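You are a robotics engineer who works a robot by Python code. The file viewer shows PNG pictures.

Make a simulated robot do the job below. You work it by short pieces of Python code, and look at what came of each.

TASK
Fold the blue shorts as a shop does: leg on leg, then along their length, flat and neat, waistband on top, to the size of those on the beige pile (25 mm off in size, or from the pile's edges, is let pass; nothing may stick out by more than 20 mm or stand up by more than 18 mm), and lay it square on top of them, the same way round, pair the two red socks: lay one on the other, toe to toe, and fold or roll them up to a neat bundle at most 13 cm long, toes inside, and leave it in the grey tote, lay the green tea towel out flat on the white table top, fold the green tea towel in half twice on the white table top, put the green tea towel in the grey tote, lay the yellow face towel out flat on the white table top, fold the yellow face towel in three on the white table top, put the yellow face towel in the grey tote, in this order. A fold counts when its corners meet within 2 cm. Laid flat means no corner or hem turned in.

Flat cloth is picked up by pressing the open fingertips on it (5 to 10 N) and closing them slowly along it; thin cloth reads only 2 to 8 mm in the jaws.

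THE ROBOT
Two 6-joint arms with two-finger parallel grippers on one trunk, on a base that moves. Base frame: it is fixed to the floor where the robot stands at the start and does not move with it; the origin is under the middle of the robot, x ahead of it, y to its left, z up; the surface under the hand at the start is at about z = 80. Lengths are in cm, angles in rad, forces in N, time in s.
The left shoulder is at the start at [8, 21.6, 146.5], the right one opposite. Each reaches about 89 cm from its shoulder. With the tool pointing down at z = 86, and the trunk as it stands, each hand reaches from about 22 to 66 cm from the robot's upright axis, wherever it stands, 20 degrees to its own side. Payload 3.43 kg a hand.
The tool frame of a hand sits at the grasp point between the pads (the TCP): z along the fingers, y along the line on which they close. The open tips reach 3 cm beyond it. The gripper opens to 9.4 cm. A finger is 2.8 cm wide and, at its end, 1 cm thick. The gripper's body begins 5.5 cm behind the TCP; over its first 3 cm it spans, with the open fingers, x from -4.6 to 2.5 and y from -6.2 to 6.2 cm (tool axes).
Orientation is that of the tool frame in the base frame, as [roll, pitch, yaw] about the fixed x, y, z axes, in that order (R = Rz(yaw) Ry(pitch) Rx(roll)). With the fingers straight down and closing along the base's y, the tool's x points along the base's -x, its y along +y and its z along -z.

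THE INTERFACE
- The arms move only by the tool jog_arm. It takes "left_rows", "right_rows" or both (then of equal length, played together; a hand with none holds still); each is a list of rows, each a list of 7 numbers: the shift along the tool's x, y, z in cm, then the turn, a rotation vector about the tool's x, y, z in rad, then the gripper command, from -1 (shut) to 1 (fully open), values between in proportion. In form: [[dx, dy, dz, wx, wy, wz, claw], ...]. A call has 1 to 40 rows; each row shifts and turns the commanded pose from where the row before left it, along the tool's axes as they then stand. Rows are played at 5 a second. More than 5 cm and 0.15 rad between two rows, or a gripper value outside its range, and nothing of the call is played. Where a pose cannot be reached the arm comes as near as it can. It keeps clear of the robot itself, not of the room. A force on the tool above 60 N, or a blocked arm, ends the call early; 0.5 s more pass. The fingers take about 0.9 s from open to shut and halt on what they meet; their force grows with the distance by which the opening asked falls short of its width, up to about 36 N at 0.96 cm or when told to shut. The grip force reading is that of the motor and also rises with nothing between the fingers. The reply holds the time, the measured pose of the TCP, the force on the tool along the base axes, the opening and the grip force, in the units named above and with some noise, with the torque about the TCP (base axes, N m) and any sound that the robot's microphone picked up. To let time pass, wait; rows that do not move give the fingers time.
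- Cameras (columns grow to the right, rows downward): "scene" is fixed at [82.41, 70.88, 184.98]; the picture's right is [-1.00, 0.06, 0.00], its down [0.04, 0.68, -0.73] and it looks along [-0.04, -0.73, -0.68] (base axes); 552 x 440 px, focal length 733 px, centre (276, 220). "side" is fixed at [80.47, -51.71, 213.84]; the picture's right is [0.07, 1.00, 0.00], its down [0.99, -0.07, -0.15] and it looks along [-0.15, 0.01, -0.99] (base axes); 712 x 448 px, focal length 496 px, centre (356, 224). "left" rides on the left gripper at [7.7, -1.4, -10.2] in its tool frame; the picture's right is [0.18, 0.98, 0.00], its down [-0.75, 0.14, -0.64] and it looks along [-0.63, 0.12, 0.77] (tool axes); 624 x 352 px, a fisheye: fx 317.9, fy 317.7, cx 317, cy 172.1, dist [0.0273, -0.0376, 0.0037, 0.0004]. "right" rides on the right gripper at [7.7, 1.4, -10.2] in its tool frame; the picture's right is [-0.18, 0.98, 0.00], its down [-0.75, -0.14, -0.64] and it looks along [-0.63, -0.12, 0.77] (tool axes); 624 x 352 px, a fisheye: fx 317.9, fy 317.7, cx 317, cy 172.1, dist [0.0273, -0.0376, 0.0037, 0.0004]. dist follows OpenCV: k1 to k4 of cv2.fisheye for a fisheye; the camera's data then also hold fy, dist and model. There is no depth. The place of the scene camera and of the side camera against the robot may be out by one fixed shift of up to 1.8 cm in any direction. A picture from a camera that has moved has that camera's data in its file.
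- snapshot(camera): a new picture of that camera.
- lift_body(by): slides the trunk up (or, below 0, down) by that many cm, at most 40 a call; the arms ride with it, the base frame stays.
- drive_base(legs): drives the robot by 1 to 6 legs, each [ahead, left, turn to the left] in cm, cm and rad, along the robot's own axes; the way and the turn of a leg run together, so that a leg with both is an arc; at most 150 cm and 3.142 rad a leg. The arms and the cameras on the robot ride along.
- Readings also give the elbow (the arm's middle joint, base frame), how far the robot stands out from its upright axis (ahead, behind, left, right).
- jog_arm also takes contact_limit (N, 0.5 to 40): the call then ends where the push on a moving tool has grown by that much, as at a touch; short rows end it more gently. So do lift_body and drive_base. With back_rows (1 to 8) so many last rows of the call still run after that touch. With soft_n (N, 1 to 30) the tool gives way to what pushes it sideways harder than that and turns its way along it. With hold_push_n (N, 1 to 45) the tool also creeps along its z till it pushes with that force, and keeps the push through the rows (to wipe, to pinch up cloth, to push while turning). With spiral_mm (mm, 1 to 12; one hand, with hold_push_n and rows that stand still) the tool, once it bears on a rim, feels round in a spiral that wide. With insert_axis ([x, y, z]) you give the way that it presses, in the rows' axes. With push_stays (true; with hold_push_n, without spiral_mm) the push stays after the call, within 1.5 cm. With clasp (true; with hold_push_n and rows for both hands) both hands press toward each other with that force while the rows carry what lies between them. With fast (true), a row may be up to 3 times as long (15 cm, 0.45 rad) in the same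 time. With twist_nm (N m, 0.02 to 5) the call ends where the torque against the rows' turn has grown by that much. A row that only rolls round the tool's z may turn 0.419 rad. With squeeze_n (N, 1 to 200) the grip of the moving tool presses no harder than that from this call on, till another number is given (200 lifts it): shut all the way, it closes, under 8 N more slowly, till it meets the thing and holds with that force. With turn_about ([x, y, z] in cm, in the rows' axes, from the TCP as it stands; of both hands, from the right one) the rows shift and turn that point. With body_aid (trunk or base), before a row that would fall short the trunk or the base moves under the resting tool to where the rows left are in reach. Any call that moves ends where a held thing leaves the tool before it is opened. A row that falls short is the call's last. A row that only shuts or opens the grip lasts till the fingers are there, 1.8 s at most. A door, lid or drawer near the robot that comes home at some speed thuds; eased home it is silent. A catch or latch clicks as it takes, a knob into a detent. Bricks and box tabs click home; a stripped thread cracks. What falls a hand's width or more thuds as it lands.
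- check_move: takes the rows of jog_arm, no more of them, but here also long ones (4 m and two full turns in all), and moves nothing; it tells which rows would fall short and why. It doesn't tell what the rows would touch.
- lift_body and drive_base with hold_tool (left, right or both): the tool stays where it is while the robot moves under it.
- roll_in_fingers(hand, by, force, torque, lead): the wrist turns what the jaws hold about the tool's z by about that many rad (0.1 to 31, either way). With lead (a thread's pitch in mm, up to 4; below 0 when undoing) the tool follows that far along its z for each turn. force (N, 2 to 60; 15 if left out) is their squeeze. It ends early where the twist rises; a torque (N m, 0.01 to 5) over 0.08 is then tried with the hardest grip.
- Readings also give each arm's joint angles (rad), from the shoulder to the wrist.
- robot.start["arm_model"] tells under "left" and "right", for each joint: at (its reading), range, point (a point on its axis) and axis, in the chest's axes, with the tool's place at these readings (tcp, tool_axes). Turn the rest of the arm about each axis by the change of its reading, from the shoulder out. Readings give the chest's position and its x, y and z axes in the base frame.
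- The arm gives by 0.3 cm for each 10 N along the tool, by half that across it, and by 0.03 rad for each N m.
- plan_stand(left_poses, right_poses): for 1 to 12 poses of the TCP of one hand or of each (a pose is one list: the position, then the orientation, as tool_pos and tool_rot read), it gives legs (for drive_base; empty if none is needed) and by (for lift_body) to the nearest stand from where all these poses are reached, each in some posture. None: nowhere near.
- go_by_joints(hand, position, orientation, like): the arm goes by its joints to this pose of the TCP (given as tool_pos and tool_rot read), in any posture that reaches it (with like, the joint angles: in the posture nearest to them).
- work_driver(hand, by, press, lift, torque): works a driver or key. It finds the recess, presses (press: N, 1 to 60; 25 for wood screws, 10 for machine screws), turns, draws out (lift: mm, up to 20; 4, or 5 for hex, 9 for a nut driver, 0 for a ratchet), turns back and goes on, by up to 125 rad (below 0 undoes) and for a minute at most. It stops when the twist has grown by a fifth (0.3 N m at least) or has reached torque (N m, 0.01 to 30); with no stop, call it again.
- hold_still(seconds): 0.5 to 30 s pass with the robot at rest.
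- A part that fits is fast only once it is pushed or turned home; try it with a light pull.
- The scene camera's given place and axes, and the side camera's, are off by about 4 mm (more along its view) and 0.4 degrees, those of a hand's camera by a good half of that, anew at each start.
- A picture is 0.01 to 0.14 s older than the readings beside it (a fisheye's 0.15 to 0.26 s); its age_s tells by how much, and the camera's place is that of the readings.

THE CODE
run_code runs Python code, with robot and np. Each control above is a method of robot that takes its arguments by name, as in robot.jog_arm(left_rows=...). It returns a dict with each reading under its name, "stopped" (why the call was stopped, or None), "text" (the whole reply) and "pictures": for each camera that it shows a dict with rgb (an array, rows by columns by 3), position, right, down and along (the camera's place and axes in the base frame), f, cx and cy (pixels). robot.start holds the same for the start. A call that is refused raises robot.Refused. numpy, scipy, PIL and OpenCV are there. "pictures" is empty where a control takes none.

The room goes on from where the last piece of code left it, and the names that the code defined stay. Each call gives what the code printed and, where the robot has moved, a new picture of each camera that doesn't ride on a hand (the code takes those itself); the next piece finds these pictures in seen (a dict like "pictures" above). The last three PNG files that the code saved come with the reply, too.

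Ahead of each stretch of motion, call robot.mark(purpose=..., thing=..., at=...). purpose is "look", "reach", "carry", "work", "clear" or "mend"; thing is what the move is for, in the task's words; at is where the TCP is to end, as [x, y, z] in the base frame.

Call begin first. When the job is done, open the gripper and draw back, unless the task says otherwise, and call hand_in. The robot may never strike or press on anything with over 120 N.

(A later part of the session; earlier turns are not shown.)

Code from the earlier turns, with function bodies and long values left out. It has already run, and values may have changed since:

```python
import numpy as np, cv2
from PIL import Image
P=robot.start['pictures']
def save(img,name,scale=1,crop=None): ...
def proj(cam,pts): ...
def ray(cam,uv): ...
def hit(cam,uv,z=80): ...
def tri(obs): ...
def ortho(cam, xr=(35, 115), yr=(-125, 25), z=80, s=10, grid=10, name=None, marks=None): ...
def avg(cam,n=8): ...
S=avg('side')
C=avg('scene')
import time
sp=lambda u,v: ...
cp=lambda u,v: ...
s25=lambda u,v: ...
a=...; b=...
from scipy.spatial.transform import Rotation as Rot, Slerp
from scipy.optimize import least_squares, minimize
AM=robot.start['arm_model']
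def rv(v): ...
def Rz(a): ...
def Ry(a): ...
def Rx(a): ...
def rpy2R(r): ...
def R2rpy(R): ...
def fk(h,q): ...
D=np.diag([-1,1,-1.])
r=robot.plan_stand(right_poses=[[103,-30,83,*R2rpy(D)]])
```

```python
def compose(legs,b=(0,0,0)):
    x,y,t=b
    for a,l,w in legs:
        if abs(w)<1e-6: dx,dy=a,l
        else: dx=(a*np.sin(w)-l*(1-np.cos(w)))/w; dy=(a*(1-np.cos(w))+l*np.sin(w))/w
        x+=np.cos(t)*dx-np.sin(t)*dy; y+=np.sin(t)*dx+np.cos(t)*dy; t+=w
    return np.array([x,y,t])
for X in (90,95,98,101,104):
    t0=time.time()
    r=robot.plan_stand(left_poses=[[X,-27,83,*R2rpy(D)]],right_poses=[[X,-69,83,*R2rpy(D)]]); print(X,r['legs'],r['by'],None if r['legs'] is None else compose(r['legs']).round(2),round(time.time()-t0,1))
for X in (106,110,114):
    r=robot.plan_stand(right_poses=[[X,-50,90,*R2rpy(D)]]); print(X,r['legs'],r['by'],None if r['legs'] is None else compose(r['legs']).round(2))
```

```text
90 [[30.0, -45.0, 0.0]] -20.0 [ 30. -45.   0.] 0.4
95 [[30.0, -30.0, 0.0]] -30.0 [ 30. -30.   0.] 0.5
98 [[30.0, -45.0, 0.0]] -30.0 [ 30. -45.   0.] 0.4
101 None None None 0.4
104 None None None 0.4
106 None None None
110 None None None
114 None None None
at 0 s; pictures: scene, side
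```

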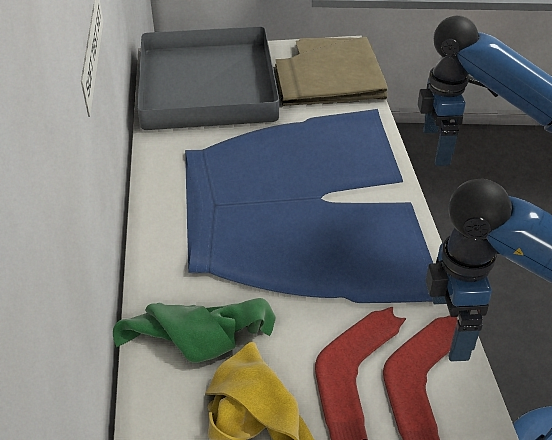

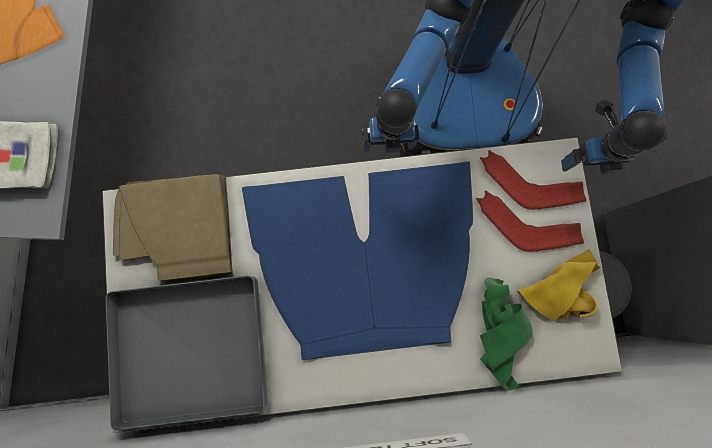

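```python
LIM=np.array(AM['left']['range'])
UA=np.array([3.71,0,-36.22]); FA=np.array([-3.70,0,-31.76]); LU=np.linalg.norm(UA); LF=np.linalg.norm(FA)
aU=np.arctan2(3.71,36.22); aF=np.arctan2(3.70,31.76)
def _ry(a): c,s=np.cos(a),np.sin(a); return np.array([[c,0,s],[0,1,0],[-s,0,c]])
def _rz(a): c,s=np.cos(a),np.sin(a); return np.array([[c,-s,0],[s,c,0],[0,0,1]])
def _rx(a): c,s=np.cos(a),np.sin(a); return np.array([[1,0,0],[0,c,-s],[0,s,c]])
Rx,Ry,Rz=_rx,_ry,_rz
def ik(h,p,R,st,branch=-1):
    """st=(x,y,heading,chest z). returns q, margin(rad), pts (world)"""
    sg=1 if h=='left' else -1
    B=_rz(st[2]); o=np.array([st[0],st[1],st[3]])
    pc=B.T@(np.asarray(p)-o); Rc=B.T@R
    W=pc-20.5*Rc[:,2]; Sh=np.array([7.97,sg*21.56,0]); d=W-Sh
    yaw=np.arctan2(d[1],d[0]); rr=np.hypot(d[0],d[1]); L=np.hypot(rr,d[2])
    over=L-(LU+LF-.05)
    c=np.clip((L*L-LU*LU-LF*LF)/(2*LU*LF),-1,1); bend=np.arccos(c); q4=bend+aU+aF
    q2=np.arctan2(rr,-d[2])-np.arctan2(LF*np.sin(bend),LU+LF*np.cos(bend))-aU
    R1=_rz(yaw); Rf=R1@_ry(-(q2+q4)); M=Rf.T@Rc@D   # = Rz(a) Ry(-q6) Rz(c)
    b=np.arccos(np.clip(M[2,2],-1,1))
    if branch<0: a=np.arctan2(M[1,2],M[0,2]); cc=np.arctan2(M[2,1],-M[2,0]); q6=-b
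    else: a=np.arctan2(-M[1,2],-M[0,2]); cc=np.arctan2(-M[2,1],M[2,0]); q6=b
    q=np.array([sg*yaw,q2,0,q4,sg*a,q6,cc])
    mg=np.minimum(q-LIM[:,0],LIM[:,1]-q); mg[2]=9
    E=Sh+R1@_ry(-q2)@UA
    F=lambda v:B@v+o
    return q,min(mg.min(),-over/10),dict(S=F(Sh),E=F(E),W=F(W),p=np.asarray(p,float),R=R,mg=mg,over=over)
for h in ('left','right'):
    for q in ([.3,.5,0,1.2,.4,-1.1,.7],[-.5,.2,0,1.9,-.6,-1.5,-1.7]):
        p,R,_=fk(h,q); print(h,q,ik(h,p,R,(0,0,0,0))[0].round(3))
```

```text
left [0.3, 0.5, 0, 1.2, 0.4, -1.1, 0.7] [ 0.3  0.5  0.   1.2  0.4 -1.1  0.7]
left [-0.5, 0.2, 0, 1.9, -0.6, -1.5, -1.7] [-0.5    0.2    0.     1.901 -0.6   -1.5   -1.7  ]
right [0.3, 0.5, 0, 1.2, 0.4, -1.1, 0.7] [ 0.3  0.5  0.   1.2  0.4 -1.1 -0.7]
right [-0.5, 0.2, 0, 1.9, -0.6, -1.5, -1.7] [-0.5  0.2  0.   1.9 -0.6 -1.5  1.7]
at 0 s; pictures: none, as the robot has not moved
```

```python
_ik0=ik
def ik(h,p,R,st,branch=-1):
    q,m,d=_ik0(h,p,R,st,branch)
    if h=='right': q[6]=-q[6]
    return q,m,d
def segd(p1,q1,p2,q2):
    d1=q1-p1; d2=q2-p2; r=p1-p2; a=d1@d1+1e-9; e=d2@d2+1e-9; f=d2@r; c=d1@r; b=d1@d2; den=a*e-b*b
    s=min(max((b*f-c*e)/den,0),1) if den>1e-9 else 0
    t=(b*s+f)/e
    if t<0: t=0; s=min(max(-c/a,0),1)
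    elif t>1: t=1; s=min(max((b-c)/a,0),1)
    v=p1+d1*s-p2-d2*t; return np.sqrt(v@v)
def caps(h,d):
    p,R=d['p'],d['R']; sg=1 if h=='left' else -1
    return [('ua',d['S'],d['E'],6.),('fa',d['E'],d['W'],4.5),('wr',d['W'],p-9*R[:,2],4.5),
            ('gb',p+R@[-1,-4,-7.5],p+R@[-1,4,-7.5],3.3),('cam',p+R@[3,0,-13],p+R@[8,-1.4*sg,-11],2.5),('fi',p-5*R[:,2],p+2*R[:,2],2.2)]
def body(st):
    B=_rz(st[2]); o=np.array([st[0],st[1],st[3]]); F=lambda v:B@np.array(v,float)+o
    return [('chest',F([0,-12,5]),F([0,12,5]),12.),('col',F([-3,0,-90]),F([-3,0,20]),10.)]
def clear(st,dl,dr):
    cl,cr=caps('left',dl),caps('right',dr); out=[]
    for a in cl:
        for b in cr: out.append((segd(a[1],a[2],b[1],b[2])-a[3]-b[3],'L'+a[0]+'-R'+b[0]))
    for n,c in (('L',cl),('R',cr)):
        for a in c[1:]:
            for b in body(st): out.append((segd(a[1],a[2],b[1],b[2])-a[3]-b[3],n+a[0]+'-'+b[0]))
        out.append((c[0][2][2]-6-86,n+'elbow-table'))
    return min(out)
TH=0.0444; TR=_rz(TH); O_S=np.array([46.06,-49.36,0])   # shorts frame: origin hem middle
def SF(u,v,z): return O_S+TR@np.array([u,v,z])
def toolR(yaw=0,pitch=0,roll=0):
    # pitch>0: fingers point ahead (+x of yaw frame); roll>0: fingers point to +y
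    return _rz(yaw)@_rx(roll)@_ry(-pitch)@D
def foldpose(which,s,prm,hf=.9):
    u,r=(2.0,29.8) if which=='near' else (46.2,17.7)
    ph=np.pi*s; tip=SF(u,r*np.cos(ph),80+hf*r*np.sin(ph))
    q=lambda a,b,c:a*(1-s)*(1-2*s)+4*b*s*(1-s)+c*s*(2*s-1)
    R=toolR(TH,q(*prm[:3]),q(0,prm[3],prm[4]))
    return tip-3*R[:,2],R
def evalfold(x,nearh,verbose=False,hf=.9):
    st=x[:4]; ms=[]
    for s in np.linspace(0,1,9):
        ds={}; mm=[]
        for which,h,prm in (('near',nearh,x[4:9]),('far','left' if nearh=='right' else 'right',x[9:14])):
            p,R=foldpose(which,s,prm,hf); q,m,d=ik(h,p,R,st); ds[h]=d; mm.append(m*20)
            if verbose: print(round(s,2),h,q.round(2),round(m,2),end=' | ')
        c=clear(st,ds['left'],ds['right']); ms+=mm+[c[0]]
        if verbose: print(round(c[0],1),c[1])
    return np.array(ms)
def cost(x,nearh):
    m=evalfold(x,nearh)
    return (np.maximum(0,3-m)**2).sum()+30*(x[4]**2+x[9]**2)+5*(x[6]**2+x[11]**2)+1*(x[5]**2+x[10]**2)+10*((x[8]-.7)**2+(x[13]-.7)**2)+((x[7]-.4)**2+(x[12]-.4)**2)
res={}
sc=np.array([10,10,.3,10]+[.3]*10)
for nearh,x0 in (('right',[18,-35,-.5,140]),('left',[18,-62,.5,140]),('right',[12,-40,-.2,140]),('left',[12,-50,.2,140])):
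    x0=np.array(x0+[0,.3,0,.4,.7,.3,.5,.3,.4,.7])
    bd=np.array([(0,27),(-90,0),(-1.4,1.4),(120,149)]+[(-1.3,1.3)]*10)
    t0=time.time()
    o=minimize(lambda y:cost(y*sc,nearh),x0/sc,method='L-BFGS-B',bounds=bd/sc[:,None],options=dict(maxiter=30,eps=1e-3))
    print(nearh,round(o.fun,1),(o.x*sc).round(2),evalfold(o.x*sc,nearh).min().round(1),round(time.time()-t0))
    res[(nearh,x0[0])]=o.x*sc
```

```text
right 16.2 [ 1.1270e+01 -3.9240e+01 -7.0000e-01  1.3103e+02 -8.0000e-02  5.6000e-01
  3.6000e-01  1.1800e+00  3.5000e-01 -3.0000e-02 -1.0000e-01  7.1000e-01
 -6.0000e-02 -1.5000e-01] 1.7 5
left 26.2 [ 1.4880e+01 -6.9490e+01  1.1400e+00  1.2965e+02  1.2000e-01  7.2000e-01
 -3.2000e-01 -8.9000e-01 -6.0000e-01  3.7000e-01 -5.0000e-02 -1.1000e-01
  9.9000e-01  6.5000e-01] 2.0 7
right 15.5 [ 1.2650e+01 -4.1630e+01 -6.0000e-01  1.3136e+02 -8.0000e-02  6.8000e-01
  3.1000e-01  1.3000e+00  3.7000e-01 -3.0000e-02  5.0000e-02  6.8000e-01
 -2.4000e-01 -1.4000e-01] 1.6 7
left 20.8 [ 2.7000e+01 -8.1030e+01  1.3000e+00  1.3119e+02  6.0000e-02  9.5000e-01
 -9.0000e-02 -7.1000e-01 -5.0000e-01  2.6000e-01  3.1000e-01  0.0000e+00
  6.7000e-01  5.9000e-01] 1.7 6
at 0 s; pictures: none, as the robot has not moved
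```

```python
np.set_printoptions(suppress=True,linewidth=200)
def body(st):
    B=_rz(st[2]); o=np.array([st[0],st[1],st[3]]); F=lambda v:B@np.array(v,float)+o
    return [('chest',F([0,-12,8]),F([0,12,8]),11.),('col',F([-5,0,-90]),F([-5,0,20]),10.)]
def cost(x,nearh):
    m=evalfold(x,nearh)
    return (np.maximum(0,3-m)**2).sum()+60*(x[4]**2+x[9]**2)+8*(x[6]**2+x[11]**2)+2*(x[5]**2+x[10]**2)+10*((x[8]-.5)**2+(x[13]-.5)**2)+2*((x[7]-.4)**2+(x[12]-.2)**2)
for x0 in ([18,-42,-.6,134],[22,-36,-.9,134],[20,-48,-.5,138]):
    x0=np.array(x0+[0,.6,0.2,.9,.4,0,0,.4,0,0])
    o=minimize(lambda y:cost(y*sc,'right'),x0/sc,method='L-BFGS-B',bounds=bd/sc[:,None],options=dict(maxiter=80,eps=1e-3))
    print(round(o.fun,1),(o.x*sc).round(2),evalfold(o.x*sc,'right').min().round(1)); res[tuple(x0[:2])]=o.x*sc
evalfold(o.x*sc,'right',True)
```

```text
10.3 [ 12.67 -44.    -0.58 131.23   0.02   0.65   0.32   1.13   0.4   -0.02  -0.14   0.57  -0.1   -0.11] 2.4
11.9 [ 11.87 -40.76  -0.68 132.61   0.     0.75   0.18   1.1    0.39  -0.01   0.06   0.58  -0.12  -0.22] 2.0
10.3 [ 11.97 -43.32  -0.62 131.19   0.05   0.6    0.33   1.17   0.41  -0.02  -0.12   0.59  -0.05  -0.11] 2.4
0.0 right [-1.48  0.84  0.    0.65 -0.03 -1.46  0.82] 0.15 | 0.0 left [ 0.64  0.84  0.    0.64  0.   -1.5   0.03] 0.15 | 2.9 Rfa-col
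0.12 right [-1.38  0.43  0.    1.6   0.17 -1.52  0.81] 0.49 | 0.12 left [ 0.62  0.94  0.    0.64  0.02 -1.7   0.05] 0.15 | 2.4 Lua-Rfa
0.25 right [-1.2   0.22  0.    2.03  0.38 -1.41  0.83] 0.54 | 0.25 left [ 0.57  1.01  0.    0.65  0.04 -1.83  0.11] 0.16 | 4.6 Relbow-table
0.38 right [-0.93  0.08  0.    2.26  0.65 -1.37  0.79] 0.3 | 0.38 left [ 0.49  1.06  0.    0.66  0.07 -1.88  0.2 ] 0.13 | 3.4 Relbow-table
0.5 right [-0.55  0.02  0.    2.32  0.97 -1.45  0.66] 0.25 | 0.5 left [ 0.39  1.09  0.    0.65  0.08 -1.83  0.3 ] 0.15 | 3.0 Relbow-table
0.62 right [-0.2   0.06  0.    2.19  1.19 -1.64  0.46] 0.37 | 0.62 left [ 0.28  1.08  0.    0.64  0.07 -1.7   0.4 ] 0.14 | 3.3 Relbow-table
0.75 right [-0.    0.15  0.    1.96  1.19 -1.81  0.17] 0.19 | 0.75 left [ 0.18  1.02  0.    0.65  0.01 -1.51  0.49] 0.15 | 4.0 Relbow-table
0.88 right [ 0.05  0.22  0.    1.73  0.94 -1.87 -0.18] 0.14 | 0.88 left [ 0.1   0.91  0.    0.67 -0.11 -1.24  0.61] 0.17 | 4.7 Relbow-table
1.0 right [-0.06  0.21  0.    1.6   0.53 -1.72 -0.43] 0.28 | 1.0 left [ 0.03  0.79  0.    0.62 -0.34 -0.9   0.81] 0.14 | 4.5 Relbow-table
at 0 s; pictures: none, as the robot has not moved
```

```python
from scipy.interpolate import PchipInterpolator, CubicSpline
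last=dict(robot.start)
GR={'left':1.0,'right':1.0}
def upd(r):
    global last
    if 'left_tool_pos' in r: last=r
    return r
def cur(h): return np.array(last[h+'_tool_pos'],float), rpy2R(last[h+'_tool_rot'])
def tipof(h):
    p,R=cur(h); return p+3*R[:,2]
def stand():
    b=last['robot x, y, heading']; c=last['chest position']; return np.array([c[0],c[1],b[2],c[2]])
def claw(w): return float(np.clip(w/9.4*2-1,-1,1))
def rows_of(start,poses):
    p,R=start; rows=[]
    for q,Q,g in poses:
        rows.append([*(R.T@(q-p)),*Rot.from_matrix(R.T@Q).as_rotvec(),g]); p,R=q,Q
    return [[float(x) for x in r] for r in rows]
def T(tip,R,g): return (np.asarray(tip,float)-3*R[:,2],R,g)
def interp(keys,ts=None):
    """keys: list of (p,R,g); returns f(t in 0..1), smooth through the keys"""
    n=len(keys); Pp=np.array([k[0] for k in keys]); G=np.array([k[2] for k in keys],float)
    if ts is None:
        d=[max(np.linalg.norm(Pp[i+1]-Pp[i]),25*Rot.from_matrix(keys[i][1].T@keys[i+1][1]).magnitude(),.3) for i in range(n-1)]
        ts=np.r_[0,np.cumsum(d)]/np.sum(d)
    fp=PchipInterpolator(ts,Pp); sl=Slerp(ts,Rot.from_matrix([k[1] for k in keys]))
    return lambda t:(fp(np.clip(t,0,1)),sl(np.clip(t,0,1)).as_matrix(),float(np.interp(t,ts,G)))
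def ease(t,a=.2):
    t=np.clip(t,0,1); v=1/(1-a)
    return np.where(t<a,v*t*t/(2*a),np.where(t>1-a,1-v*(1-t)**2/(2*a),v*(t-a/2)))
def dense(fs,step=3.5,ang=.12,nmin=1,a=.2):
    for n in range(nmin,200):
        out={h:[f(float(ease(i/n,a))) for i in range(n+1)] for h,f in fs.items()}
        if all(np.linalg.norm(o[i+1][0]-o[i][0])<=step and Rot.from_matrix(o[i][1].T@o[i+1][1]).magnitude()<=ang for o in out.values() for i in range(n)): break
    return {h:o[1:] for h,o in out.items()}
def model_check(dn,st=None,others=None,verbose=False):
    st=stand() if st is None else st; n=len(next(iter(dn.values()))); worst=(9,''); wc=(99,'')
    for i in range(n):
        ds={}
        for h in ('left','right'):
            p,R=dn[h][i][:2] if h in dn else (others[h] if others else cur(h))
            q,m,d=ik(h,p,R,st); ds[h]=d
            if h in dn and m<worst[0]: worst=(round(m,2),h,i,q.round(2),round(d['over'],1))
            if verbose and h in dn: print(i,h,q.round(2),round(m,2))
        c=clear(st,ds['left'],ds['right'])
        if c[0]<wc[0]: wc=(round(c[0],1),c[1],i)
    return worst,wc
def to_cur(pose,st):
    s0=stand(); B=_rz(s0[2]-st[2])
    return (B@(pose[0]-np.array([st[0],st[1],st[3]]))+np.array([s0[0],s0[1],s0[3]]),B@pose[1],pose[2])
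def from_cur(h,st):
    s0=stand(); B=_rz(st[2]-s0[2]); p,R=cur(h)
    return (B@(p-np.array([s0[0],s0[1],s0[3]]))+np.array([st[0],st[1],st[3]]),B@R,GR[h])
def vcheck(dn,st=None):
    kw={h+'_rows':rows_of(cur(h),[to_cur(k,st) if st is not None else k for k in o]) for h,o in dn.items()}
    return robot.check_move(**kw)['text']
X=np.array([12.67,-44,-.58,131.3,.02,.65,.32,1.13,.4,-.02,-.14,.57,-.1,-.11])
st=X[:4].copy(); st0=st.copy(); st0[3]=146.5
print(from_cur('left',st0)[0],from_cur('right',st0)[0])
arc={'right':[(*foldpose('near',s,X[4:9]),-1) for s in np.linspace(0,1,17)],'left':[(*foldpose('far',s,X[9:14]),-1) for s in np.linspace(0,1,17)]}
up=np.array([0,0,15.2])
ap={}
for h in arc:
    k0=from_cur(h,st); k1=(arc[h][0][0]+[0,0,4],arc[h][0][1],0)
    f=interp([k0,k1]); ap[h]=[f(t) for t in np.linspace(0,1,13)[1:]]
print(model_check(ap,st)); print(vcheck(ap,st))
print(vcheck({h:ap[h]+arc[h] for h in arc},st))
```

```text
[ 59.24790708 -68.71515066 103.21      ] [  27.0348168  -102.56588203  101.22      ]
((np.float64(-0.06), 'right', 2, array([-0.02, -0.13,  0.  ,  2.19,  0.  , -2.06, -0.14]), np.float64(-30.5)), (np.float64(-3.7), 'Lua-Rfa', 9))
right hand would fall short: row 1, 2, 3, 4, 5, 6, 7, 8, 9, 10, 11, 12 (row 1: joint 5 at its end (1 is at the shoulder); short by 4.8 cm and 0.035 rad; no clear posture reaches the last pose from here; it does with the base -42.4 cm ahead and 42.4 to the left; with body_aid the robot looks for a place from which the rows are in reach)
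right hand would fall short: row 1, 2, 3, 4, 5, 6, 7, 8, 9, 10, 11, 12, 13, 14, 15, 16, 17, 18, 19 (row 1: joint 5 at its end (1 is at the shoulder); short by 4.8 cm and 0.035 rad; another posture of the arm reaches the last pose; with body_aid the robot looks for a place from which the rows are in reach)
at 0 s; pictures: scene, side
```

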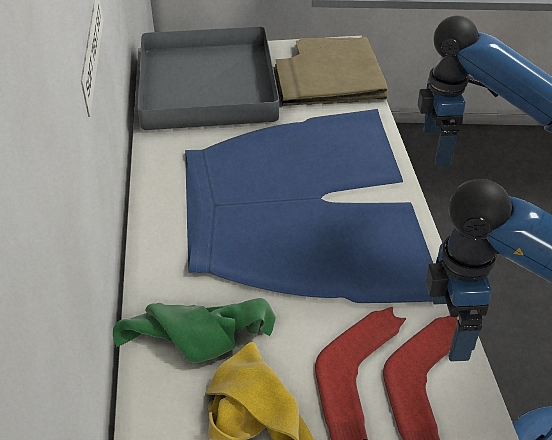

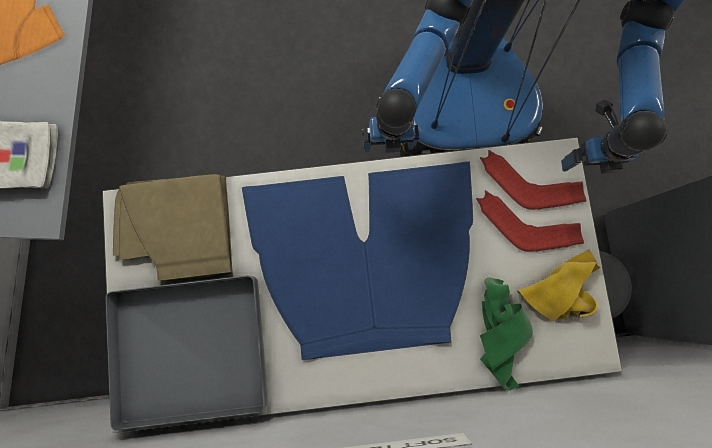

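```python
def fkw(h,q,st):
    p,R,_=fk(h,q); B=_rz(st[2]); return B@p+np.array([st[0],st[1],st[3]]),B@R
def jinterp(h,keys,st,ts=None):
    qs=np.array([ik(h,k[0],k[1],st)[0] for k in keys]); G=[k[2] for k in keys]
    ts=np.linspace(0,1,len(keys)) if ts is None else ts
    fq=PchipInterpolator(ts,qs)
    e0=keys[0][0]-fkw(h,qs[0],st)[0]; e1=keys[-1][0]-fkw(h,qs[-1],st)[0]
    def f(t):
        t=float(np.clip(t,0,1)); p,R=fkw(h,fq(t),st); return (p+e0*(1-t)+e1*t,R,float(np.interp(t,ts,G)))
    return f
def warp(f,a,b): return lambda t:f(float(np.clip((t-a)/(b-a),0,1)))
fs={}
for h in arc:
    k0=from_cur(h,st); k1=(arc[h][0][0]+[0,0,3],arc[h][0][1],0)
    fs[h]=jinterp(h,[k0,k1],st)
fs['left']=warp(fs['left'],0,.6)
ap={h:[fs[h](t) for t in np.linspace(0,1,16)[1:]] for h in fs}
print(model_check(ap,st)); print([ (k[0]+[0,0,15.2]).round(0) for k in ap['right']])
print(vcheck(ap,st))
print(vcheck({h:ap[h]+arc[h] for h in arc},st))
```

```text
((np.float64(0.03), 'right', 0, array([ 0.37,  0.24,  0.  ,  1.74, -0.  , -1.98, -0.41]), np.float64(-18.7)), (np.float64(-4.8), 'Lua-Rfa', 12))
[array([  33., -101.,  101.]), array([ 38., -99., 101.]), array([ 43., -96., 100.]), array([ 48., -92., 100.]), array([ 52., -87., 100.]), array([ 56., -81., 100.]), array([ 59., -75., 100.]), array([ 61., -68., 100.]), array([ 62., -61., 100.]), array([ 62., -54., 100.]), array([ 61., -47., 100.]), array([ 59., -39., 100.]), array([ 56., -32., 101.]), array([ 52., -26., 101.]), array([ 47., -20., 101.])]
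right hand would fall short: row 12, 13, 14, 15 (row 12: the arm would meet the robot's body; short by 4.4 cm and 0.017 rad; no clear posture reaches the last pose from here; it does with the base -42.4 cm ahead and 42.4 to the left; with body_aid the robot looks for a place from which the rows are in reach)
right hand would fall short: row 12, 13, 14, 15, 16, 17, 18, 19, 20, 21, 22 (row 12: the arm would meet the robot's body; short by 4.4 cm and 0.017 rad; another posture of the arm reaches the last pose; with body_aid the robot looks for a place from which the rows are in reach)
at 0 s; pictures: scene, side
```

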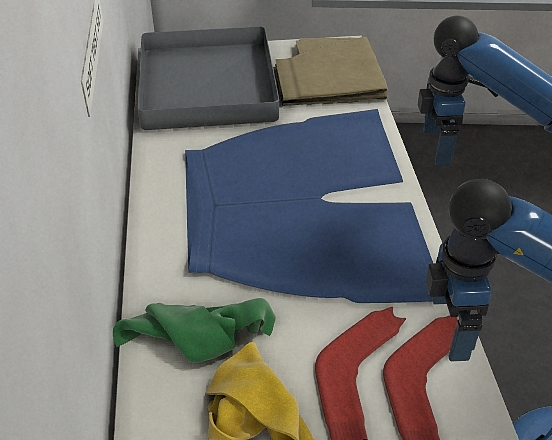

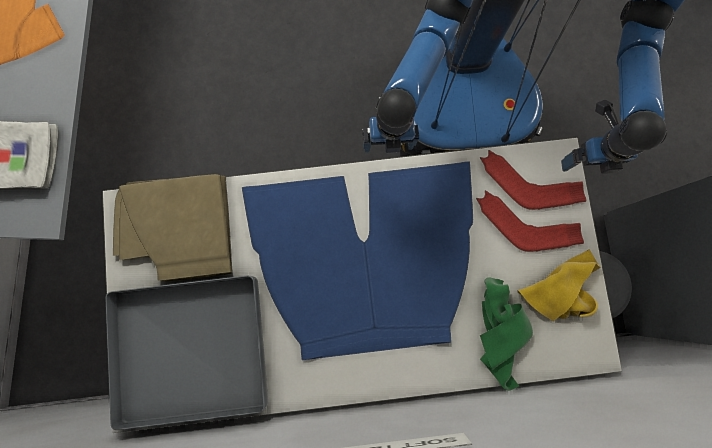

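```python
def qcheck(qL,qR):
    s0=stand(); kw={}
    for h,qs in (('left',qL),('right',qR)):
        if qs is not None: kw[h+'_rows']=rows_of(cur(h),[(*fkw(h,q,s0),0) for q in qs])
    return robot.check_move(**kw)['text'][:260]
qL0=np.array(last['left_joint angles']); qR0=np.array(last['right_joint angles'])
def mk(y,q2,q4): return np.array([y,q2,0,q4,0,-(q2+q4),-y])
def mkL(y,q2,q4): return np.array([y,q2,0,q4,0,-(q2+q4),-y])
for q2,q4 in ((.84,.7),(.4,1.2),(.1,1.7),(-.2,1.9),(-.5,2.2)):
    qr=[qR0+(mk(.3,q2,q4)-qR0)*t for t in (.25,.5,.75,1)]+[mk(y,q2,q4) for y in np.arange(0,-1.85,-.1)]
    ql=[qL0+(mkL(1.6,1.0,.6)-qL0)*min(1,(i+1)/6) for i in range(len(qr))]
    print(q2,q4,qcheck(ql,qr)); print('   alone',qcheck(None,qr))
```

```text
0.84 0.7 right hand would fall short: row 15, 16, 17, 18, 19, 20, 21, 22, 23 (row 15: the arm would meet the robot's body; short by 2.5 cm and 0.0 rad; no clear posture reaches the last pose from here; it does with the base -42.4 cm ahead and 42.4 to the left; with bod
   alone right hand would fall short: row 9, 10, 11, 12, 13, 14, 15, 16, 17, 18, 19, 20, 21, 22, 23 (row 9: the arm would meet the other arm; short by 1.1 cm and 0.0 rad; no clear posture reaches the last pose from here; it does with the base -42.4 cm ahead and 42.4 to
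0.4 1.2 right hand would fall short: row 15, 16, 17, 18, 19, 20, 21, 22, 23 (row 15: the arm would meet the robot's body; short by 0.3 cm and 0.0 rad; no clear posture reaches the last pose from here; it does with the base -31.8 cm ahead and 31.8 to the left; with bod
   alone right hand would fall short: row 9, 10, 11, 12, 13, 14, 15, 16, 17, 18, 19, 20, 21, 22, 23 (row 9: the arm would meet the other arm; short by 3.4 cm and 0.0 rad; no clear posture reaches the last pose from here; it does with the base -31.8 cm ahead and 31.8 to
0.1 1.7 right hand would fall short: row 16, 17, 18, 19, 20, 21, 22, 23 (row 16: the arm would meet the robot's body; short by 4.1 cm and 0.0 rad; no clear posture reaches the last pose from here; it does with the base -21.2 cm ahead and 21.2 to the left; with body_ai
   alone right hand would fall short: row 11, 12, 13, 14, 15, 16, 17, 18, 19, 20, 21, 22, 23 (row 11: the arm would meet the other arm; short by 3.5 cm and 0.0 rad; no clear posture reaches the last pose from here; it does with the base -21.2 cm ahead and 21.2 to the l
-0.2 1.9 right hand would fall short: row 16, 17, 18, 19, 20, 21, 22, 23 (row 16: the arm would meet the robot's body; short by 0.4 cm and 0.0 rad; no clear posture reaches the last pose from here; it does with the base -21.2 cm ahead and 21.2 to the left; with body_ai
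   alone right hand would fall short: row 16, 17, 18, 19, 20, 21, 22, 23 (row 16: the arm would meet the robot's body; short by 0.4 cm and 0.0 rad; no clear posture reaches the last pose from here; it does with the base -21.2 cm ahead and 21.2 to the left; with body_ai
-0.5 2.2 right hand would fall short: row 14, 15, 16, 17, 18, 19, 20, 21, 22, 23 (row 14: the arm would meet the robot's body; short by 1.1 cm and 0.0 rad; no clear posture reaches the last pose from here; it does with the base -14.1 cm ahead and 14.1 to the left; with
   alone right hand would fall short: row 14, 15, 16, 17, 18, 19, 20, 21, 22, 23 (row 14: the arm would meet the robot's body; short by 1.1 cm and 0.0 rad; no clear posture reaches the last pose from here; it does with the base -14.1 cm ahead and 14.1 to the left; with
at 0 s; pictures: scene, side
```

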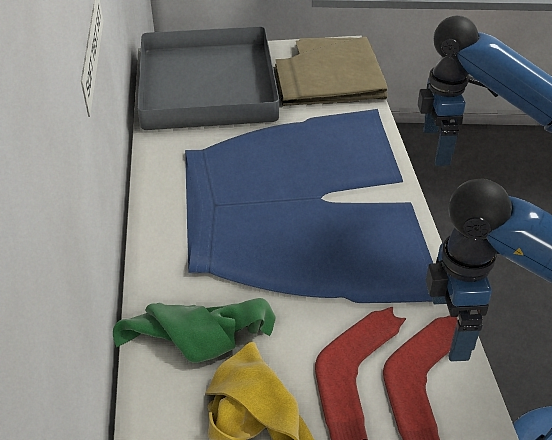

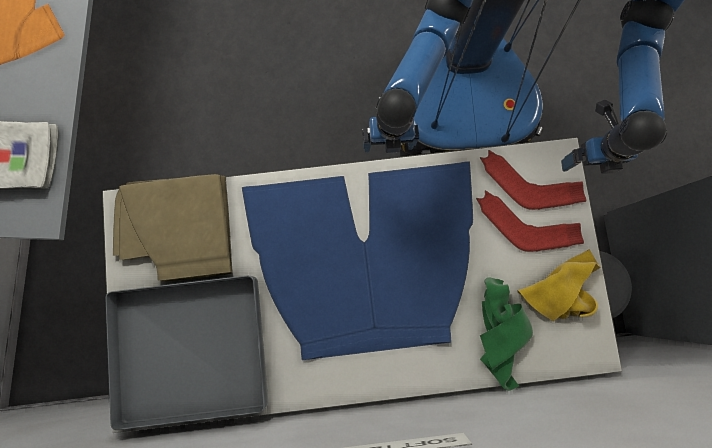

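```python
import re
def firstbad(txt,h):
    m=re.search(h+r' hand would fall short:[^(]*\(row (\d+): ([^;]*); short by ([\d.]+) cm',txt)
    return (int(m.group(1)),m.group(2),float(m.group(3))) if m else None
s0=stand()
for z in (100,90,80,70):
  for y in (0,-10):
    R=toolR(np.pi/2,0,0)  # closing along x, camera to the right
    k=(np.array([26.,y-3,z]),R,-1)
    f=jinterp('right',[(*cur('right'),-1),k],s0); ps=[f(t) for t in np.linspace(0,1,7)[1:]]
    xs=np.arange(25,-4,-1.); ps+=[(np.array([x,y,z]),R,-1) for x in xs]
    ql=[qL0+(mkL(1.2,1.0,.6)-qL0)*min(1,(i+1)/4) for i in range(len(ps))]
    t=robot.check_move(right_rows=rows_of(cur('right'),ps),left_rows=rows_of(cur('left'),[(*fkw('left',q,s0),0) for q in ql]))['text']
    b=firstbad(t,'right'); 
    if b:
        q,m,d=ik('right',*ps[b[0]-1][:2],s0); print(z,y,b,ps[b[0]-1][0].round(1),q.round(2),d['E'].round(0))
    else: print(z,y,t)
```

```text
100 0 (13, "the arm would meet the robot's body", 0.4) [ 19.   0. 100.] [-1.1  -0.27  0.    2.27 -0.   -2.   -0.47] [  5. -27. 111.]
100 -10 (17, "the arm would meet the robot's body", 0.6) [ 15. -10. 100.] [-1.03 -0.62  0.    2.48 -0.   -1.86 -0.55] [ -1. -37. 115.]
90 0 (13, "the arm would meet the robot's body", 0.4) [19.  0. 90.] [-1.1  -0.32  0.    1.99 -0.   -1.67 -0.47] [  4. -28. 111.]
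90 -10 (17, "the arm would meet the robot's body", 0.8) [ 15. -10.  90.] [-1.03 -0.62  0.    2.17 -0.   -1.55 -0.55] [ -1. -37. 115.]
80 0 (14, "the arm would meet the robot's body", 1.3) [18.  0. 80.] [-1.14 -0.28  0.    1.64 -0.   -1.36 -0.43] [  5. -27. 111.]
80 -10 (17, "the arm would meet the robot's body", 0.6) [ 15. -10.  80.] [-1.03 -0.55  0.    1.81 -0.   -1.26 -0.55] [ -0. -35. 114.]
70 0 (14, "the arm would meet the robot's body", 1.3) [18.  0. 70.] [-1.14 -0.14  0.    1.17 -0.   -1.03 -0.43] [  7. -23. 110.]
70 -10 (17, "the arm would meet the robot's body", 0.8) [ 15. -10.  70.] [-1.03 -0.39  0.    1.36 -0.   -0.96 -0.55] [  3. -31. 112.]
at 0 s; pictures: scene, side
```

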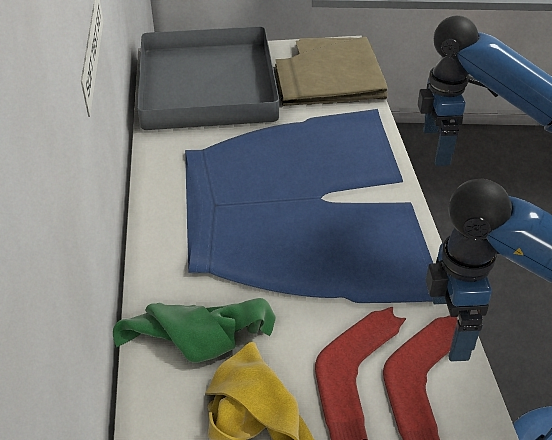

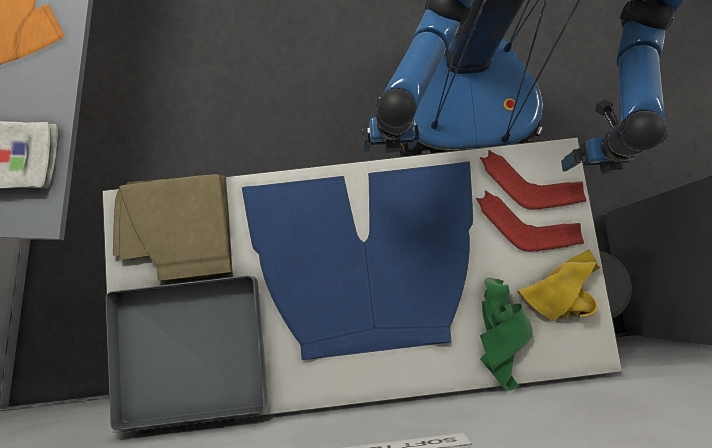

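```python
LIM[0,0]=-0.97
def body(st):
    B=_rz(st[2]); o=np.array([st[0],st[1],st[3]]); F=lambda v:B@np.array(v,float)+o
    return [('chest',F([0,-12,8]),F([0,12,8]),12.),('col',F([-3,0,-90]),F([-3,0,20]),10.)]
def cost(x,nearh):
    m=evalfold(x,nearh)
    return (np.maximum(0,2.5-m)**2).sum()+60*(x[4]**2+x[9]**2)+8*(x[6]**2+x[11]**2)+2*(x[5]**2+x[10]**2)+10*((x[8]-.5)**2+(x[13]-.5)**2)+2*((x[7]-.4)**2+(x[12]-.2)**2)
for nh,x0 in (('right',[12,-35,-.3,134]),('right',[18,-20,-.7,134]),('right',[5,-35,-.1,130]),('left',[12,-55,.3,134]),('left',[18,-70,.7,134]),('left',[25,-80,1.0,134])):
    x0=np.array(x0+([0,.6,0.2,.9,.4,0,0,.4,0,0] if nh=='right' else [0,.6,0.2,-.7,-.3,.3,0.2,0,.5,.5]))
    o=minimize(lambda y:cost(y*sc,nh),x0/sc,method='L-BFGS-B',bounds=bd/sc[:,None],options=dict(maxiter=60,eps=1e-3))
    print(nh,round(o.fun,1),(o.x*sc).round(2),evalfold(o.x*sc,nh).min().round(1)); res[tuple(x0[:2])]=o.x*sc
```

```text
right 91.0 [ 17.33 -38.34  -0.31 130.58  -0.54   0.43   1.02   1.3    0.25  -0.05  -0.1    0.67  -0.36  -0.6 ] -2.9
right 97.1 [ 20.01 -25.71  -0.56 130.41  -0.55   0.75   0.65   1.3    0.11  -0.23   0.36   0.57  -0.39  -0.73] -3.6
right 91.0 [ 17.34 -38.26  -0.31 130.57  -0.54   0.43   1.04   1.3    0.24  -0.05  -0.1    0.68  -0.33  -0.61] -2.9
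left 90.7 [ 15.43 -44.25   0.22 130.53   0.39   0.19  -0.47  -1.3   -0.84   0.58   0.16   0.18   0.74   0.14] -0.9
left 52.1 [ 27.   -82.81   1.26 130.44   0.03   1.     0.14  -0.9   -1.17   0.37   0.22   0.     0.44   0.51] 0.0
left 52.1 [ 27.   -82.83   1.26 130.45   0.04   0.99   0.14  -0.9   -1.16   0.37   0.22   0.02   0.44   0.51] 0.0
at 0 s; pictures: none, as the robot has not moved
```

```python
def foldpose2(which,ph2,t,prm,dl,hf=.92,r=None,u=None):
    # ph2: 0 first part, 1 second part; t 0..1
    u0,r0=(2.0,29.8) if which=='near' else (46.2,17.7)
    u=u0 if u is None else u; r=r0 if r is None else r
    p1=np.arccos(dl/2/r); ph=p1*t if ph2==0 else np.pi-p1*(1-t)
    tip=SF(u,r*np.cos(ph),80+hf*r*np.sin(ph))
    pit=prm[0]+(prm[1]-prm[0])*t if ph2==0 else prm[1]+(prm[2]-prm[1])*t
    rol=prm[3]*t if ph2==0 else prm[3]+(prm[4]-prm[3])*t
    R=toolR(TH,pit,rol); return tip-3*R[:,2],R
def evalfold2(x,nearh,verbose=False):
    ms=[]; dl=x[14]
    for ph2 in (0,1):
        st=x[:4].copy(); st[:2]-=ph2*dl*TR[:2,1]
        for t in np.linspace(0,1,5):
            ds={}
            for which,h,prm in (('near',nearh,x[4:9]),('far','left' if nearh=='right' else 'right',x[9:14])):
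                p,R=foldpose2(which,ph2,t,prm,dl); q,m,d=ik(h,p,R,st); ds[h]=d; ms.append(m*20)
                if verbose: print(ph2,round(t,2),h,q.round(2),round(m,2),end=' | ')
            c=clear(st,ds['left'],ds['right']); ms.append(c[0])
            if verbose: print(round(c[0],1),c[1])
    return np.array(ms)
def cost2(x,nearh):
    m=evalfold2(x,nearh)
    return (np.maximum(0,3-m)**2).sum()+60*(x[4]**2+x[9]**2)+15*(x[6]**2+x[11]**2)+2*(x[5]**2+x[10]**2)+10*((x[8]-.55)**2+(x[13]-.55)**2)+2*((x[7]-.4)**2+(x[12]-.3)**2)+.002*x[14]**2
sc2=np.r_[sc,10]; bd2=np.vstack([bd,[0,29]]); bd2[0,1]=25
for nh,x0 in (('right',[20,-18,-.7,136]),('right',[22,-25,-.5,136]),('left',[22,-55,.7,136]),('left',[25,-65,1.1,136])):
    x0=np.array(x0+([0,.6,0.2,.9,.4,0,0,.2,0.2,0.3] if nh=='right' else [0,.6,0.2,-.3,.3,0,0.2,0,.5,.5])+[25])
    o=minimize(lambda y:cost2(y*sc2,nh),x0/sc2,method='L-BFGS-B',bounds=bd2/sc2[:,None],options=dict(maxiter=60,eps=1e-3))
    print(nh,round(o.fun,1),(o.x*sc2).round(2),evalfold2(o.x*sc2,nh).min().round(1)); res[tuple(x0[:2])]=o.x*sc2
```

```text
right 11.8 [ 25.     0.    -0.86 136.22   0.01   1.15   0.18   0.5    0.33   0.02   0.08   0.26   0.14  -0.07  29.  ] 1.9
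right 12.2 [ 25.     0.    -0.85 134.59   0.04   1.23   0.27   0.65   0.33  -0.02   0.07   0.27   0.18  -0.02  29.  ] 2.0
left 16.9 [ 24.81 -65.02   1.05 137.77   0.04   0.8   -0.15  -0.47  -0.49   0.07   0.2   -0.02   0.5    0.52  29.  ] 2.5
left 10.2 [ 25.   -75.38   1.21 130.78   0.01   0.81   0.2    0.18  -0.16   0.13   0.01  -0.     0.31   0.54  29.  ] 2.6
at 0 s; pictures: none, as the robot has not moved
```

```python
Rr=avg('right',6); Ll=avg('left',6)
g=lambda c:255*(np.asarray(c['rgb'])/255.)**.6
save(g(Rr),'r.png',4,(0,0,380,170)); save(g(Ll),'l.png',3,(300,0,624,352))
for uv in [(136,51),(133,62),(80,93)]:
    print(uv,[hit(Rr,uv,z).round(0) for z in (0,5,40,70)])
save(g(C),'c.png',4,(370,90,552,440))
```

```text
(136, 51) [array([  54., -116.,   -0.]), array([  53., -112.,    5.]), array([ 48., -88.,  40.]), array([ 43., -68.,  70.])]
(133, 62) [array([  58., -119.,    0.]), array([  57., -116.,    5.]), array([ 50., -91.,  40.]), array([ 44., -69.,  70.])]
(80, 93) [array([  62., -155.,    0.]), array([  60., -150.,    5.]), array([  53., -114.,   40.]), array([ 46., -83.,  70.])]
at 0 s; pictures: r.png, l.png, c.png
```

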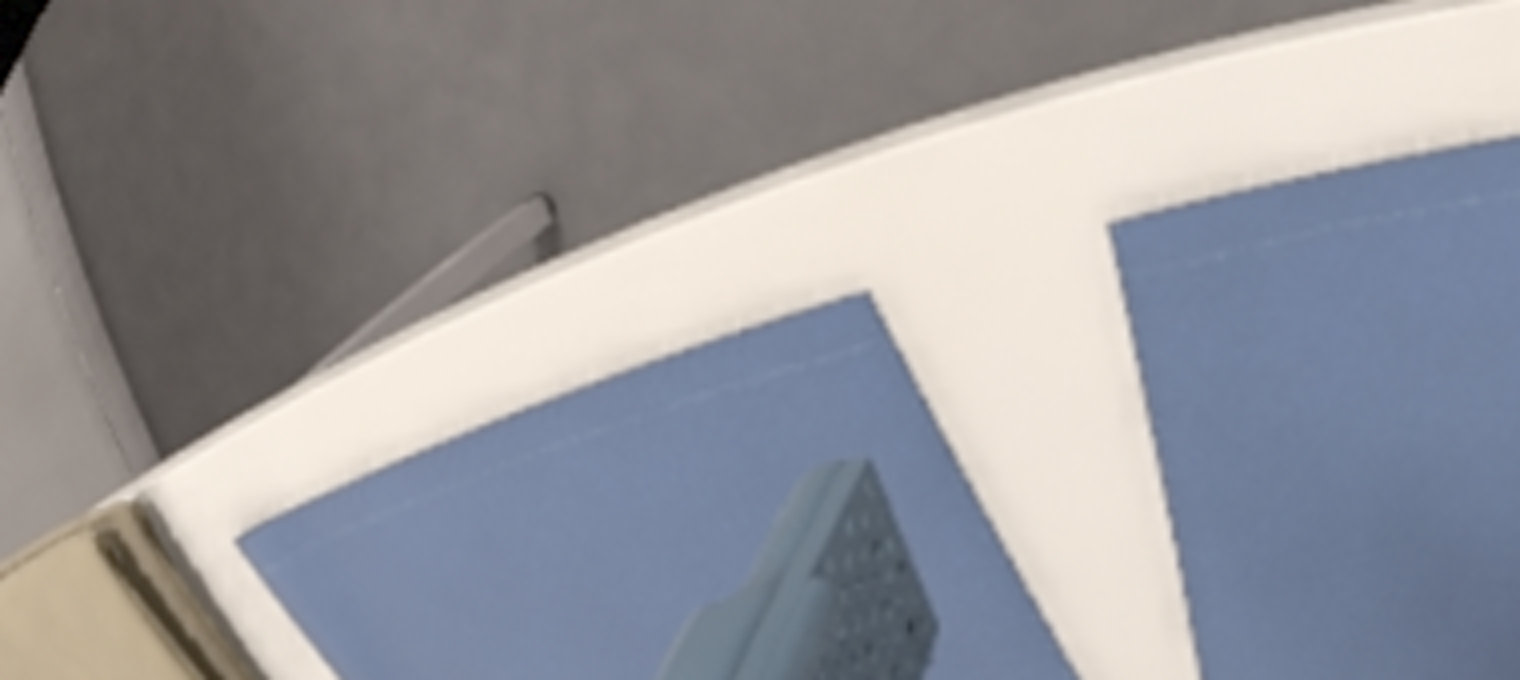

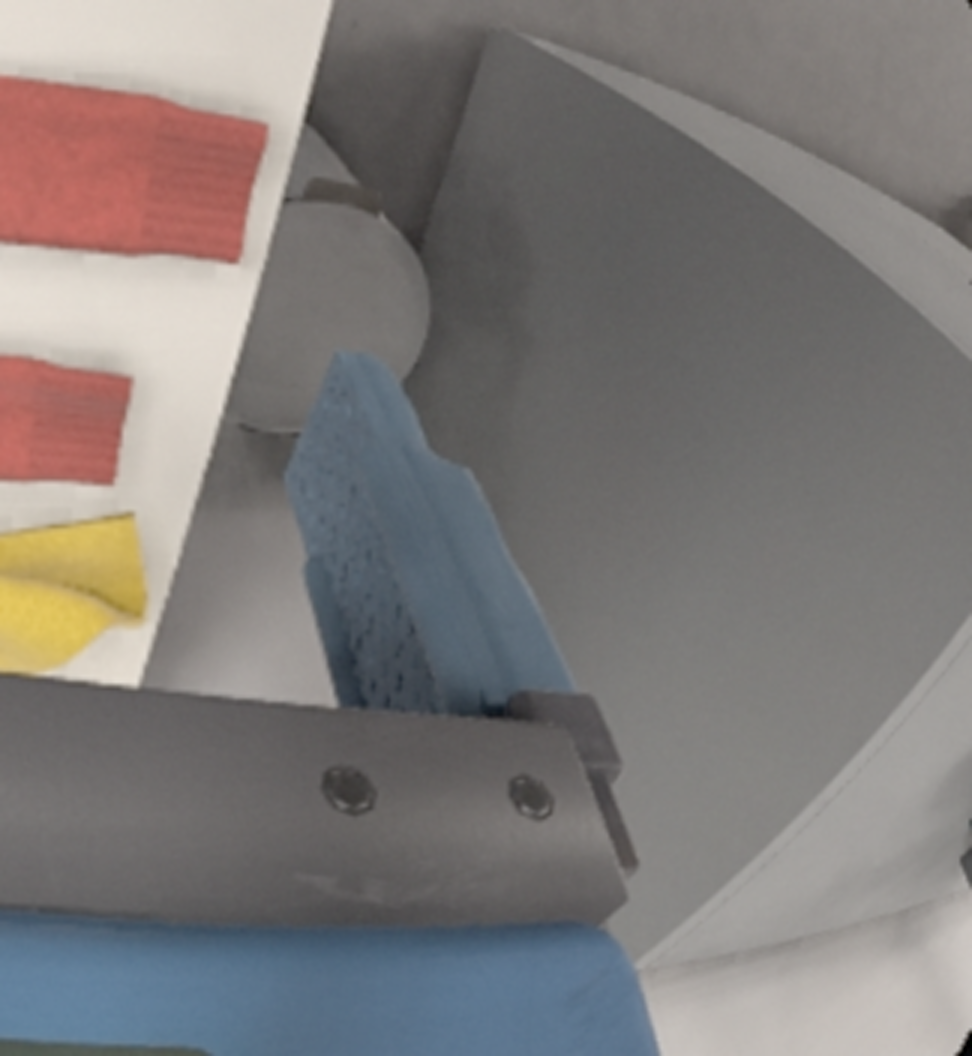

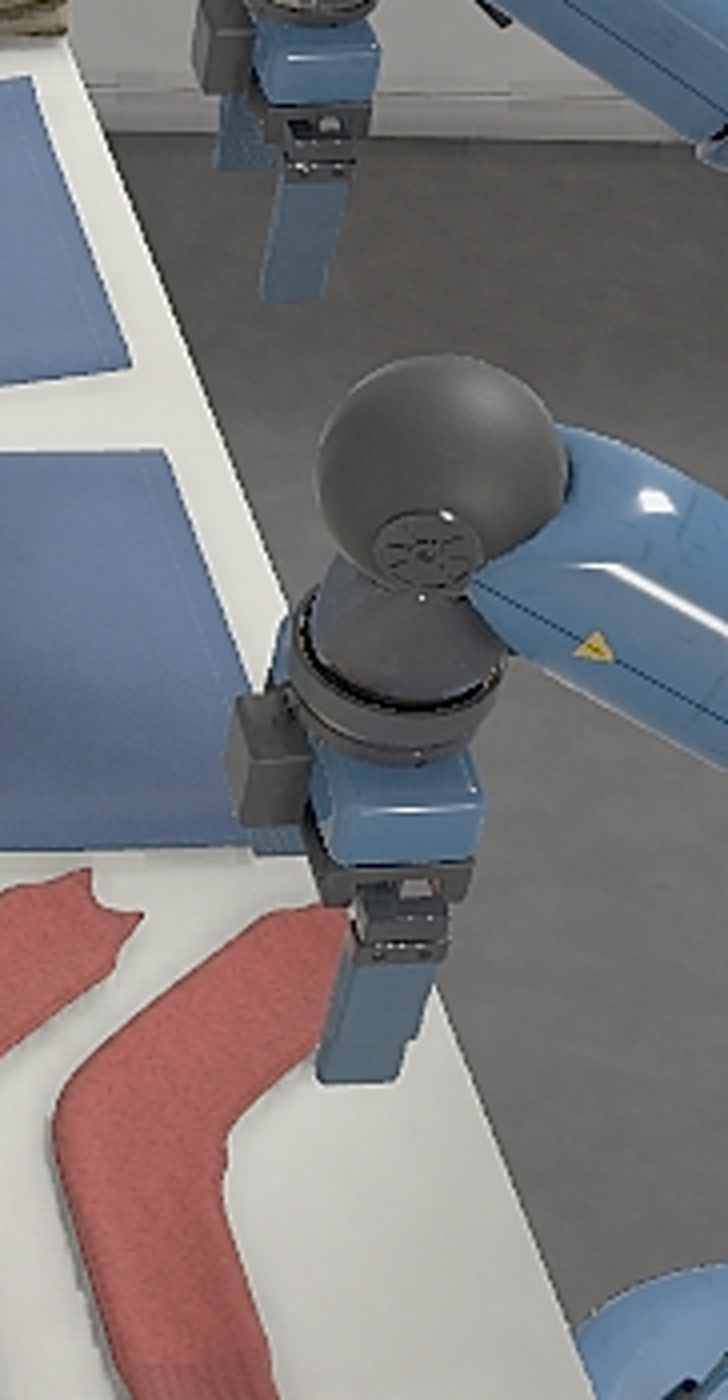

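```python
LEGS=np.array([[54,-116],[48,10.5]])
def foldpose3(which,ph2,t,prm,dl,v1):
    u,r,hh=(2.0,29.8,18.) if which=='near' else (46.2,17.7,9.)
    a=v1; b=v1-dl
    if ph2==0: v=r+(a-r)*(1-np.cos(t*np.pi/2))*.6+(a-r)*t*.4; z=hh*np.sin(t*np.pi/2)
    else: s=1-t; v=-r+(b+r)*(1-np.cos(s*np.pi/2))*.6+(b+r)*s*.4; z=hh*np.sin(s*np.pi/2)
    tip=SF(u,v,80+z)
    pit=prm[0]+(prm[1]-prm[0])*t if ph2==0 else prm[1]+(prm[2]-prm[1])*t
    rol=prm[3]*t if ph2==0 else prm[3]+(prm[4]-prm[3])*t
    R=toolR(TH,pit,rol); return tip-3*R[:,2],R
def evalfold3(x,nearh,verbose=False):
    ms=[]; dl=x[14]
    for ph2 in (0,1):
        st=x[:4].copy(); st[:2]-=ph2*dl*TR[:2,1]
        ms.append(np.linalg.norm(LEGS-st[:2],axis=1).min()-35)
        for t in np.linspace(0,1,4):
            ds={}
            for which,h,prm in (('near',nearh,x[4:9]),('far','left' if nearh=='right' else 'right',x[9:14])):
                p,R=foldpose3(which,ph2,t,prm,dl,dl/2); q,m,d=ik(h,p,R,st); ds[h]=d; ms.append(m*20)
                if verbose: print(ph2,round(t,2),h,q.round(2),round(m,2),end=' | ')
            c=clear(st,ds['left'],ds['right']); ms.append(c[0])
            if verbose: print(round(c[0],1),c[1])
    return np.array(ms)
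def cost3(x,nearh):
    m=evalfold3(x,nearh)
    return 2*(np.maximum(0,2.5-m)**2).sum()+60*(x[4]**2+x[9]**2)+15*(x[6]**2+x[11]**2)+2*(x[5]**2+x[10]**2)+10*((x[8]-.55)**2+(x[13]-.55)**2)+2*((x[7]-.4)**2+(x[12]-.3)**2)+.001*x[14]**2
bd2[-1]=[0,30]
for nh,x0 in (('right',[20,-18,-.7,136]),('right',[22,-25,-.4,136]),('left',[22,-55,.7,136]),('left',[25,-65,1.1,136])):
    x0=np.array(x0+([0,.6,0.2,.5,.4,0,0,.2,0.2,0.3] if nh=='right' else [0,.6,0.2,-.3,.3,0,0.2,0,.5,.5])+[25])
    o=minimize(lambda y:cost3(y*sc2,nh),x0/sc2,method='L-BFGS-B',bounds=bd2/sc2[:,None],options=dict(maxiter=80,eps=1e-3))
    print(nh,round(o.fun,1),(o.x*sc2).round(2),evalfold3(o.x*sc2,nh).min().round(1)); res[tuple(x0[:2])]=o.x*sc2
```

```text
right 21.1 [ 16.78 -10.01  -0.57 132.71  -0.07   0.88   0.27   0.69   0.4    0.28   0.18   0.45   0.02  -0.1   30.  ] 1.1
right 20.9 [ 16.89  -9.99  -0.58 130.91  -0.02   0.88   0.37   0.91   0.29   0.21   0.21   0.34   0.01  -0.11  30.  ] 0.8
left 11.0 [ 21.02 -66.21   1.   130.9    0.04   0.85   0.08   0.13  -0.29   0.13   0.07  -0.     0.37   0.57  30.  ] 2.2
left 10.9 [ 21.37 -65.65   0.99 131.68   0.05   0.77   0.08   0.13  -0.3    0.12   0.05  -0.     0.35   0.57  30.  ] 2.2
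at 0 s; pictures: none, as the robot has not moved
```

```python
def leg_to(x,y,t):
    b=last['robot x, y, heading']; d=_rz(-b[2])[:2,:2]@np.array([x-b[0],y-b[1]]); w=t-b[2]
    if abs(w)<1e-4: return [float(d[0]),float(d[1]),0.]
    A=np.array([[np.sin(w),-(1-np.cos(w))],[1-np.cos(w),np.sin(w)]])/w
    a,l=np.linalg.solve(A,d); return [float(a),float(l),float(w)]
def rep(r=None):
    r=r or last
    print('t',r['clock'],'stopped:',r['stopped'],'| stand',stand().round(2))
    for h in ('left','right'):
        print(' ',h,'tip',tipof(h).round(2),'F',r[h+'_force'],'w',r[h+'_width'],'ff',r[h+'_finger_force'],'q',np.round(r[h+'_joint angles'],2))
    std=set(robot.start.keys())
    for k,v in r.items():
        if k not in std: print('  >>',k,v)
def drive(x,y,t,**kw):
    r=upd(robot.drive_base(legs=[leg_to(x,y,t)],**kw)); rep(r); return r
def lift(by,**kw):
    r=upd(robot.lift_body(by=float(by),**kw)); rep(r); return r
def play(dn,quiet=False,**kw):
    n=len(next(iter(dn.values()))); i=0
    while i<n:
        j=min(n,i+40)
        rows={h+'_rows':rows_of(cur(h),o[i:j]) for h,o in dn.items()}
        r=upd(robot.jog_arm(**rows,**kw)); i=j
        for h,o in dn.items(): GR[h]=o[j-1][2]
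        if r['stopped']: break
    if not quiet:
        rep(r); print('  err',{h:(cur(h)[0]-o[-1][0]).round(2) for h,o in dn.items()})
    return r
def here(h,g=None): return (*cur(h),GR[h] if g is None else g)
def mark(p,thing,at): robot.mark(purpose=p,thing=thing,at=[float(v) for v in at])
mark('reach','blue shorts',SF(1.6,29,83))
r=drive(21,-64.5,0.98)
print(r['text'])
```

```text
t 5.1 stopped: None | stand [ 21.24 -64.65   0.99 146.53]
  left tip [ 46.17 -18.19 100.24] F [1.8, 0.0, 0.6] w 9.39 ff 0.1 q [-0.36  0.39  0.    1.6   0.   -1.99  0.36]
  right tip [ 79.9  -50.54  98.28] F [0.1, -0.1, -0.1] w 9.39 ff 0.1 q [ 0.5   0.2   0.    1.81  0.   -2.01 -0.5 ]
  >> cut short leg 1
clock: 5.1
left_tool_pos: [46.17, -18.18, 103.24]
left_tool_rot: [3.142, -0.002, -2.154]
left_force: [1.8, 0.0, 0.6]
left_moment: [-0.06, 0.29, -0.17]
left_width: 9.39
left_finger_force: 0.1
left_joint angles: [-0.36, 0.386, 0.0, 1.6, 0.0, -1.988, 0.36]
left_elbow: [21.5, -36.2, 114.3]
right_tool_pos: [79.9, -50.54, 101.28]
right_tool_rot: [-3.14, 0.0, -2.154]
right_force: [0.1, -0.1, -0.1]
right_moment: [0.01, -0.02, -0.09]
right_width: 9.39
right_finger_force: 0.1
right_joint angles: [0.497, 0.197, 0.0, 1.81, 0.0, -2.007, -0.497]
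right_elbow: [53.2, -64.9, 111.7]
trunk travel left (down, up): [-79.7, 4.3]
robot x, y, heading: [21.31, -64.84, 0.991]
stands out: [58.0, 37.0, 32.0, 47.0]
chest position: [21.24, -64.65, 146.53]
chest axes: [[0.5506, 0.8348, -0.0002], [-0.8348, 0.5506, -0.0008], [-0.0006, 0.0006, 1.0]]
cut short: leg 1
at 5 s; pictures: scene, side
```

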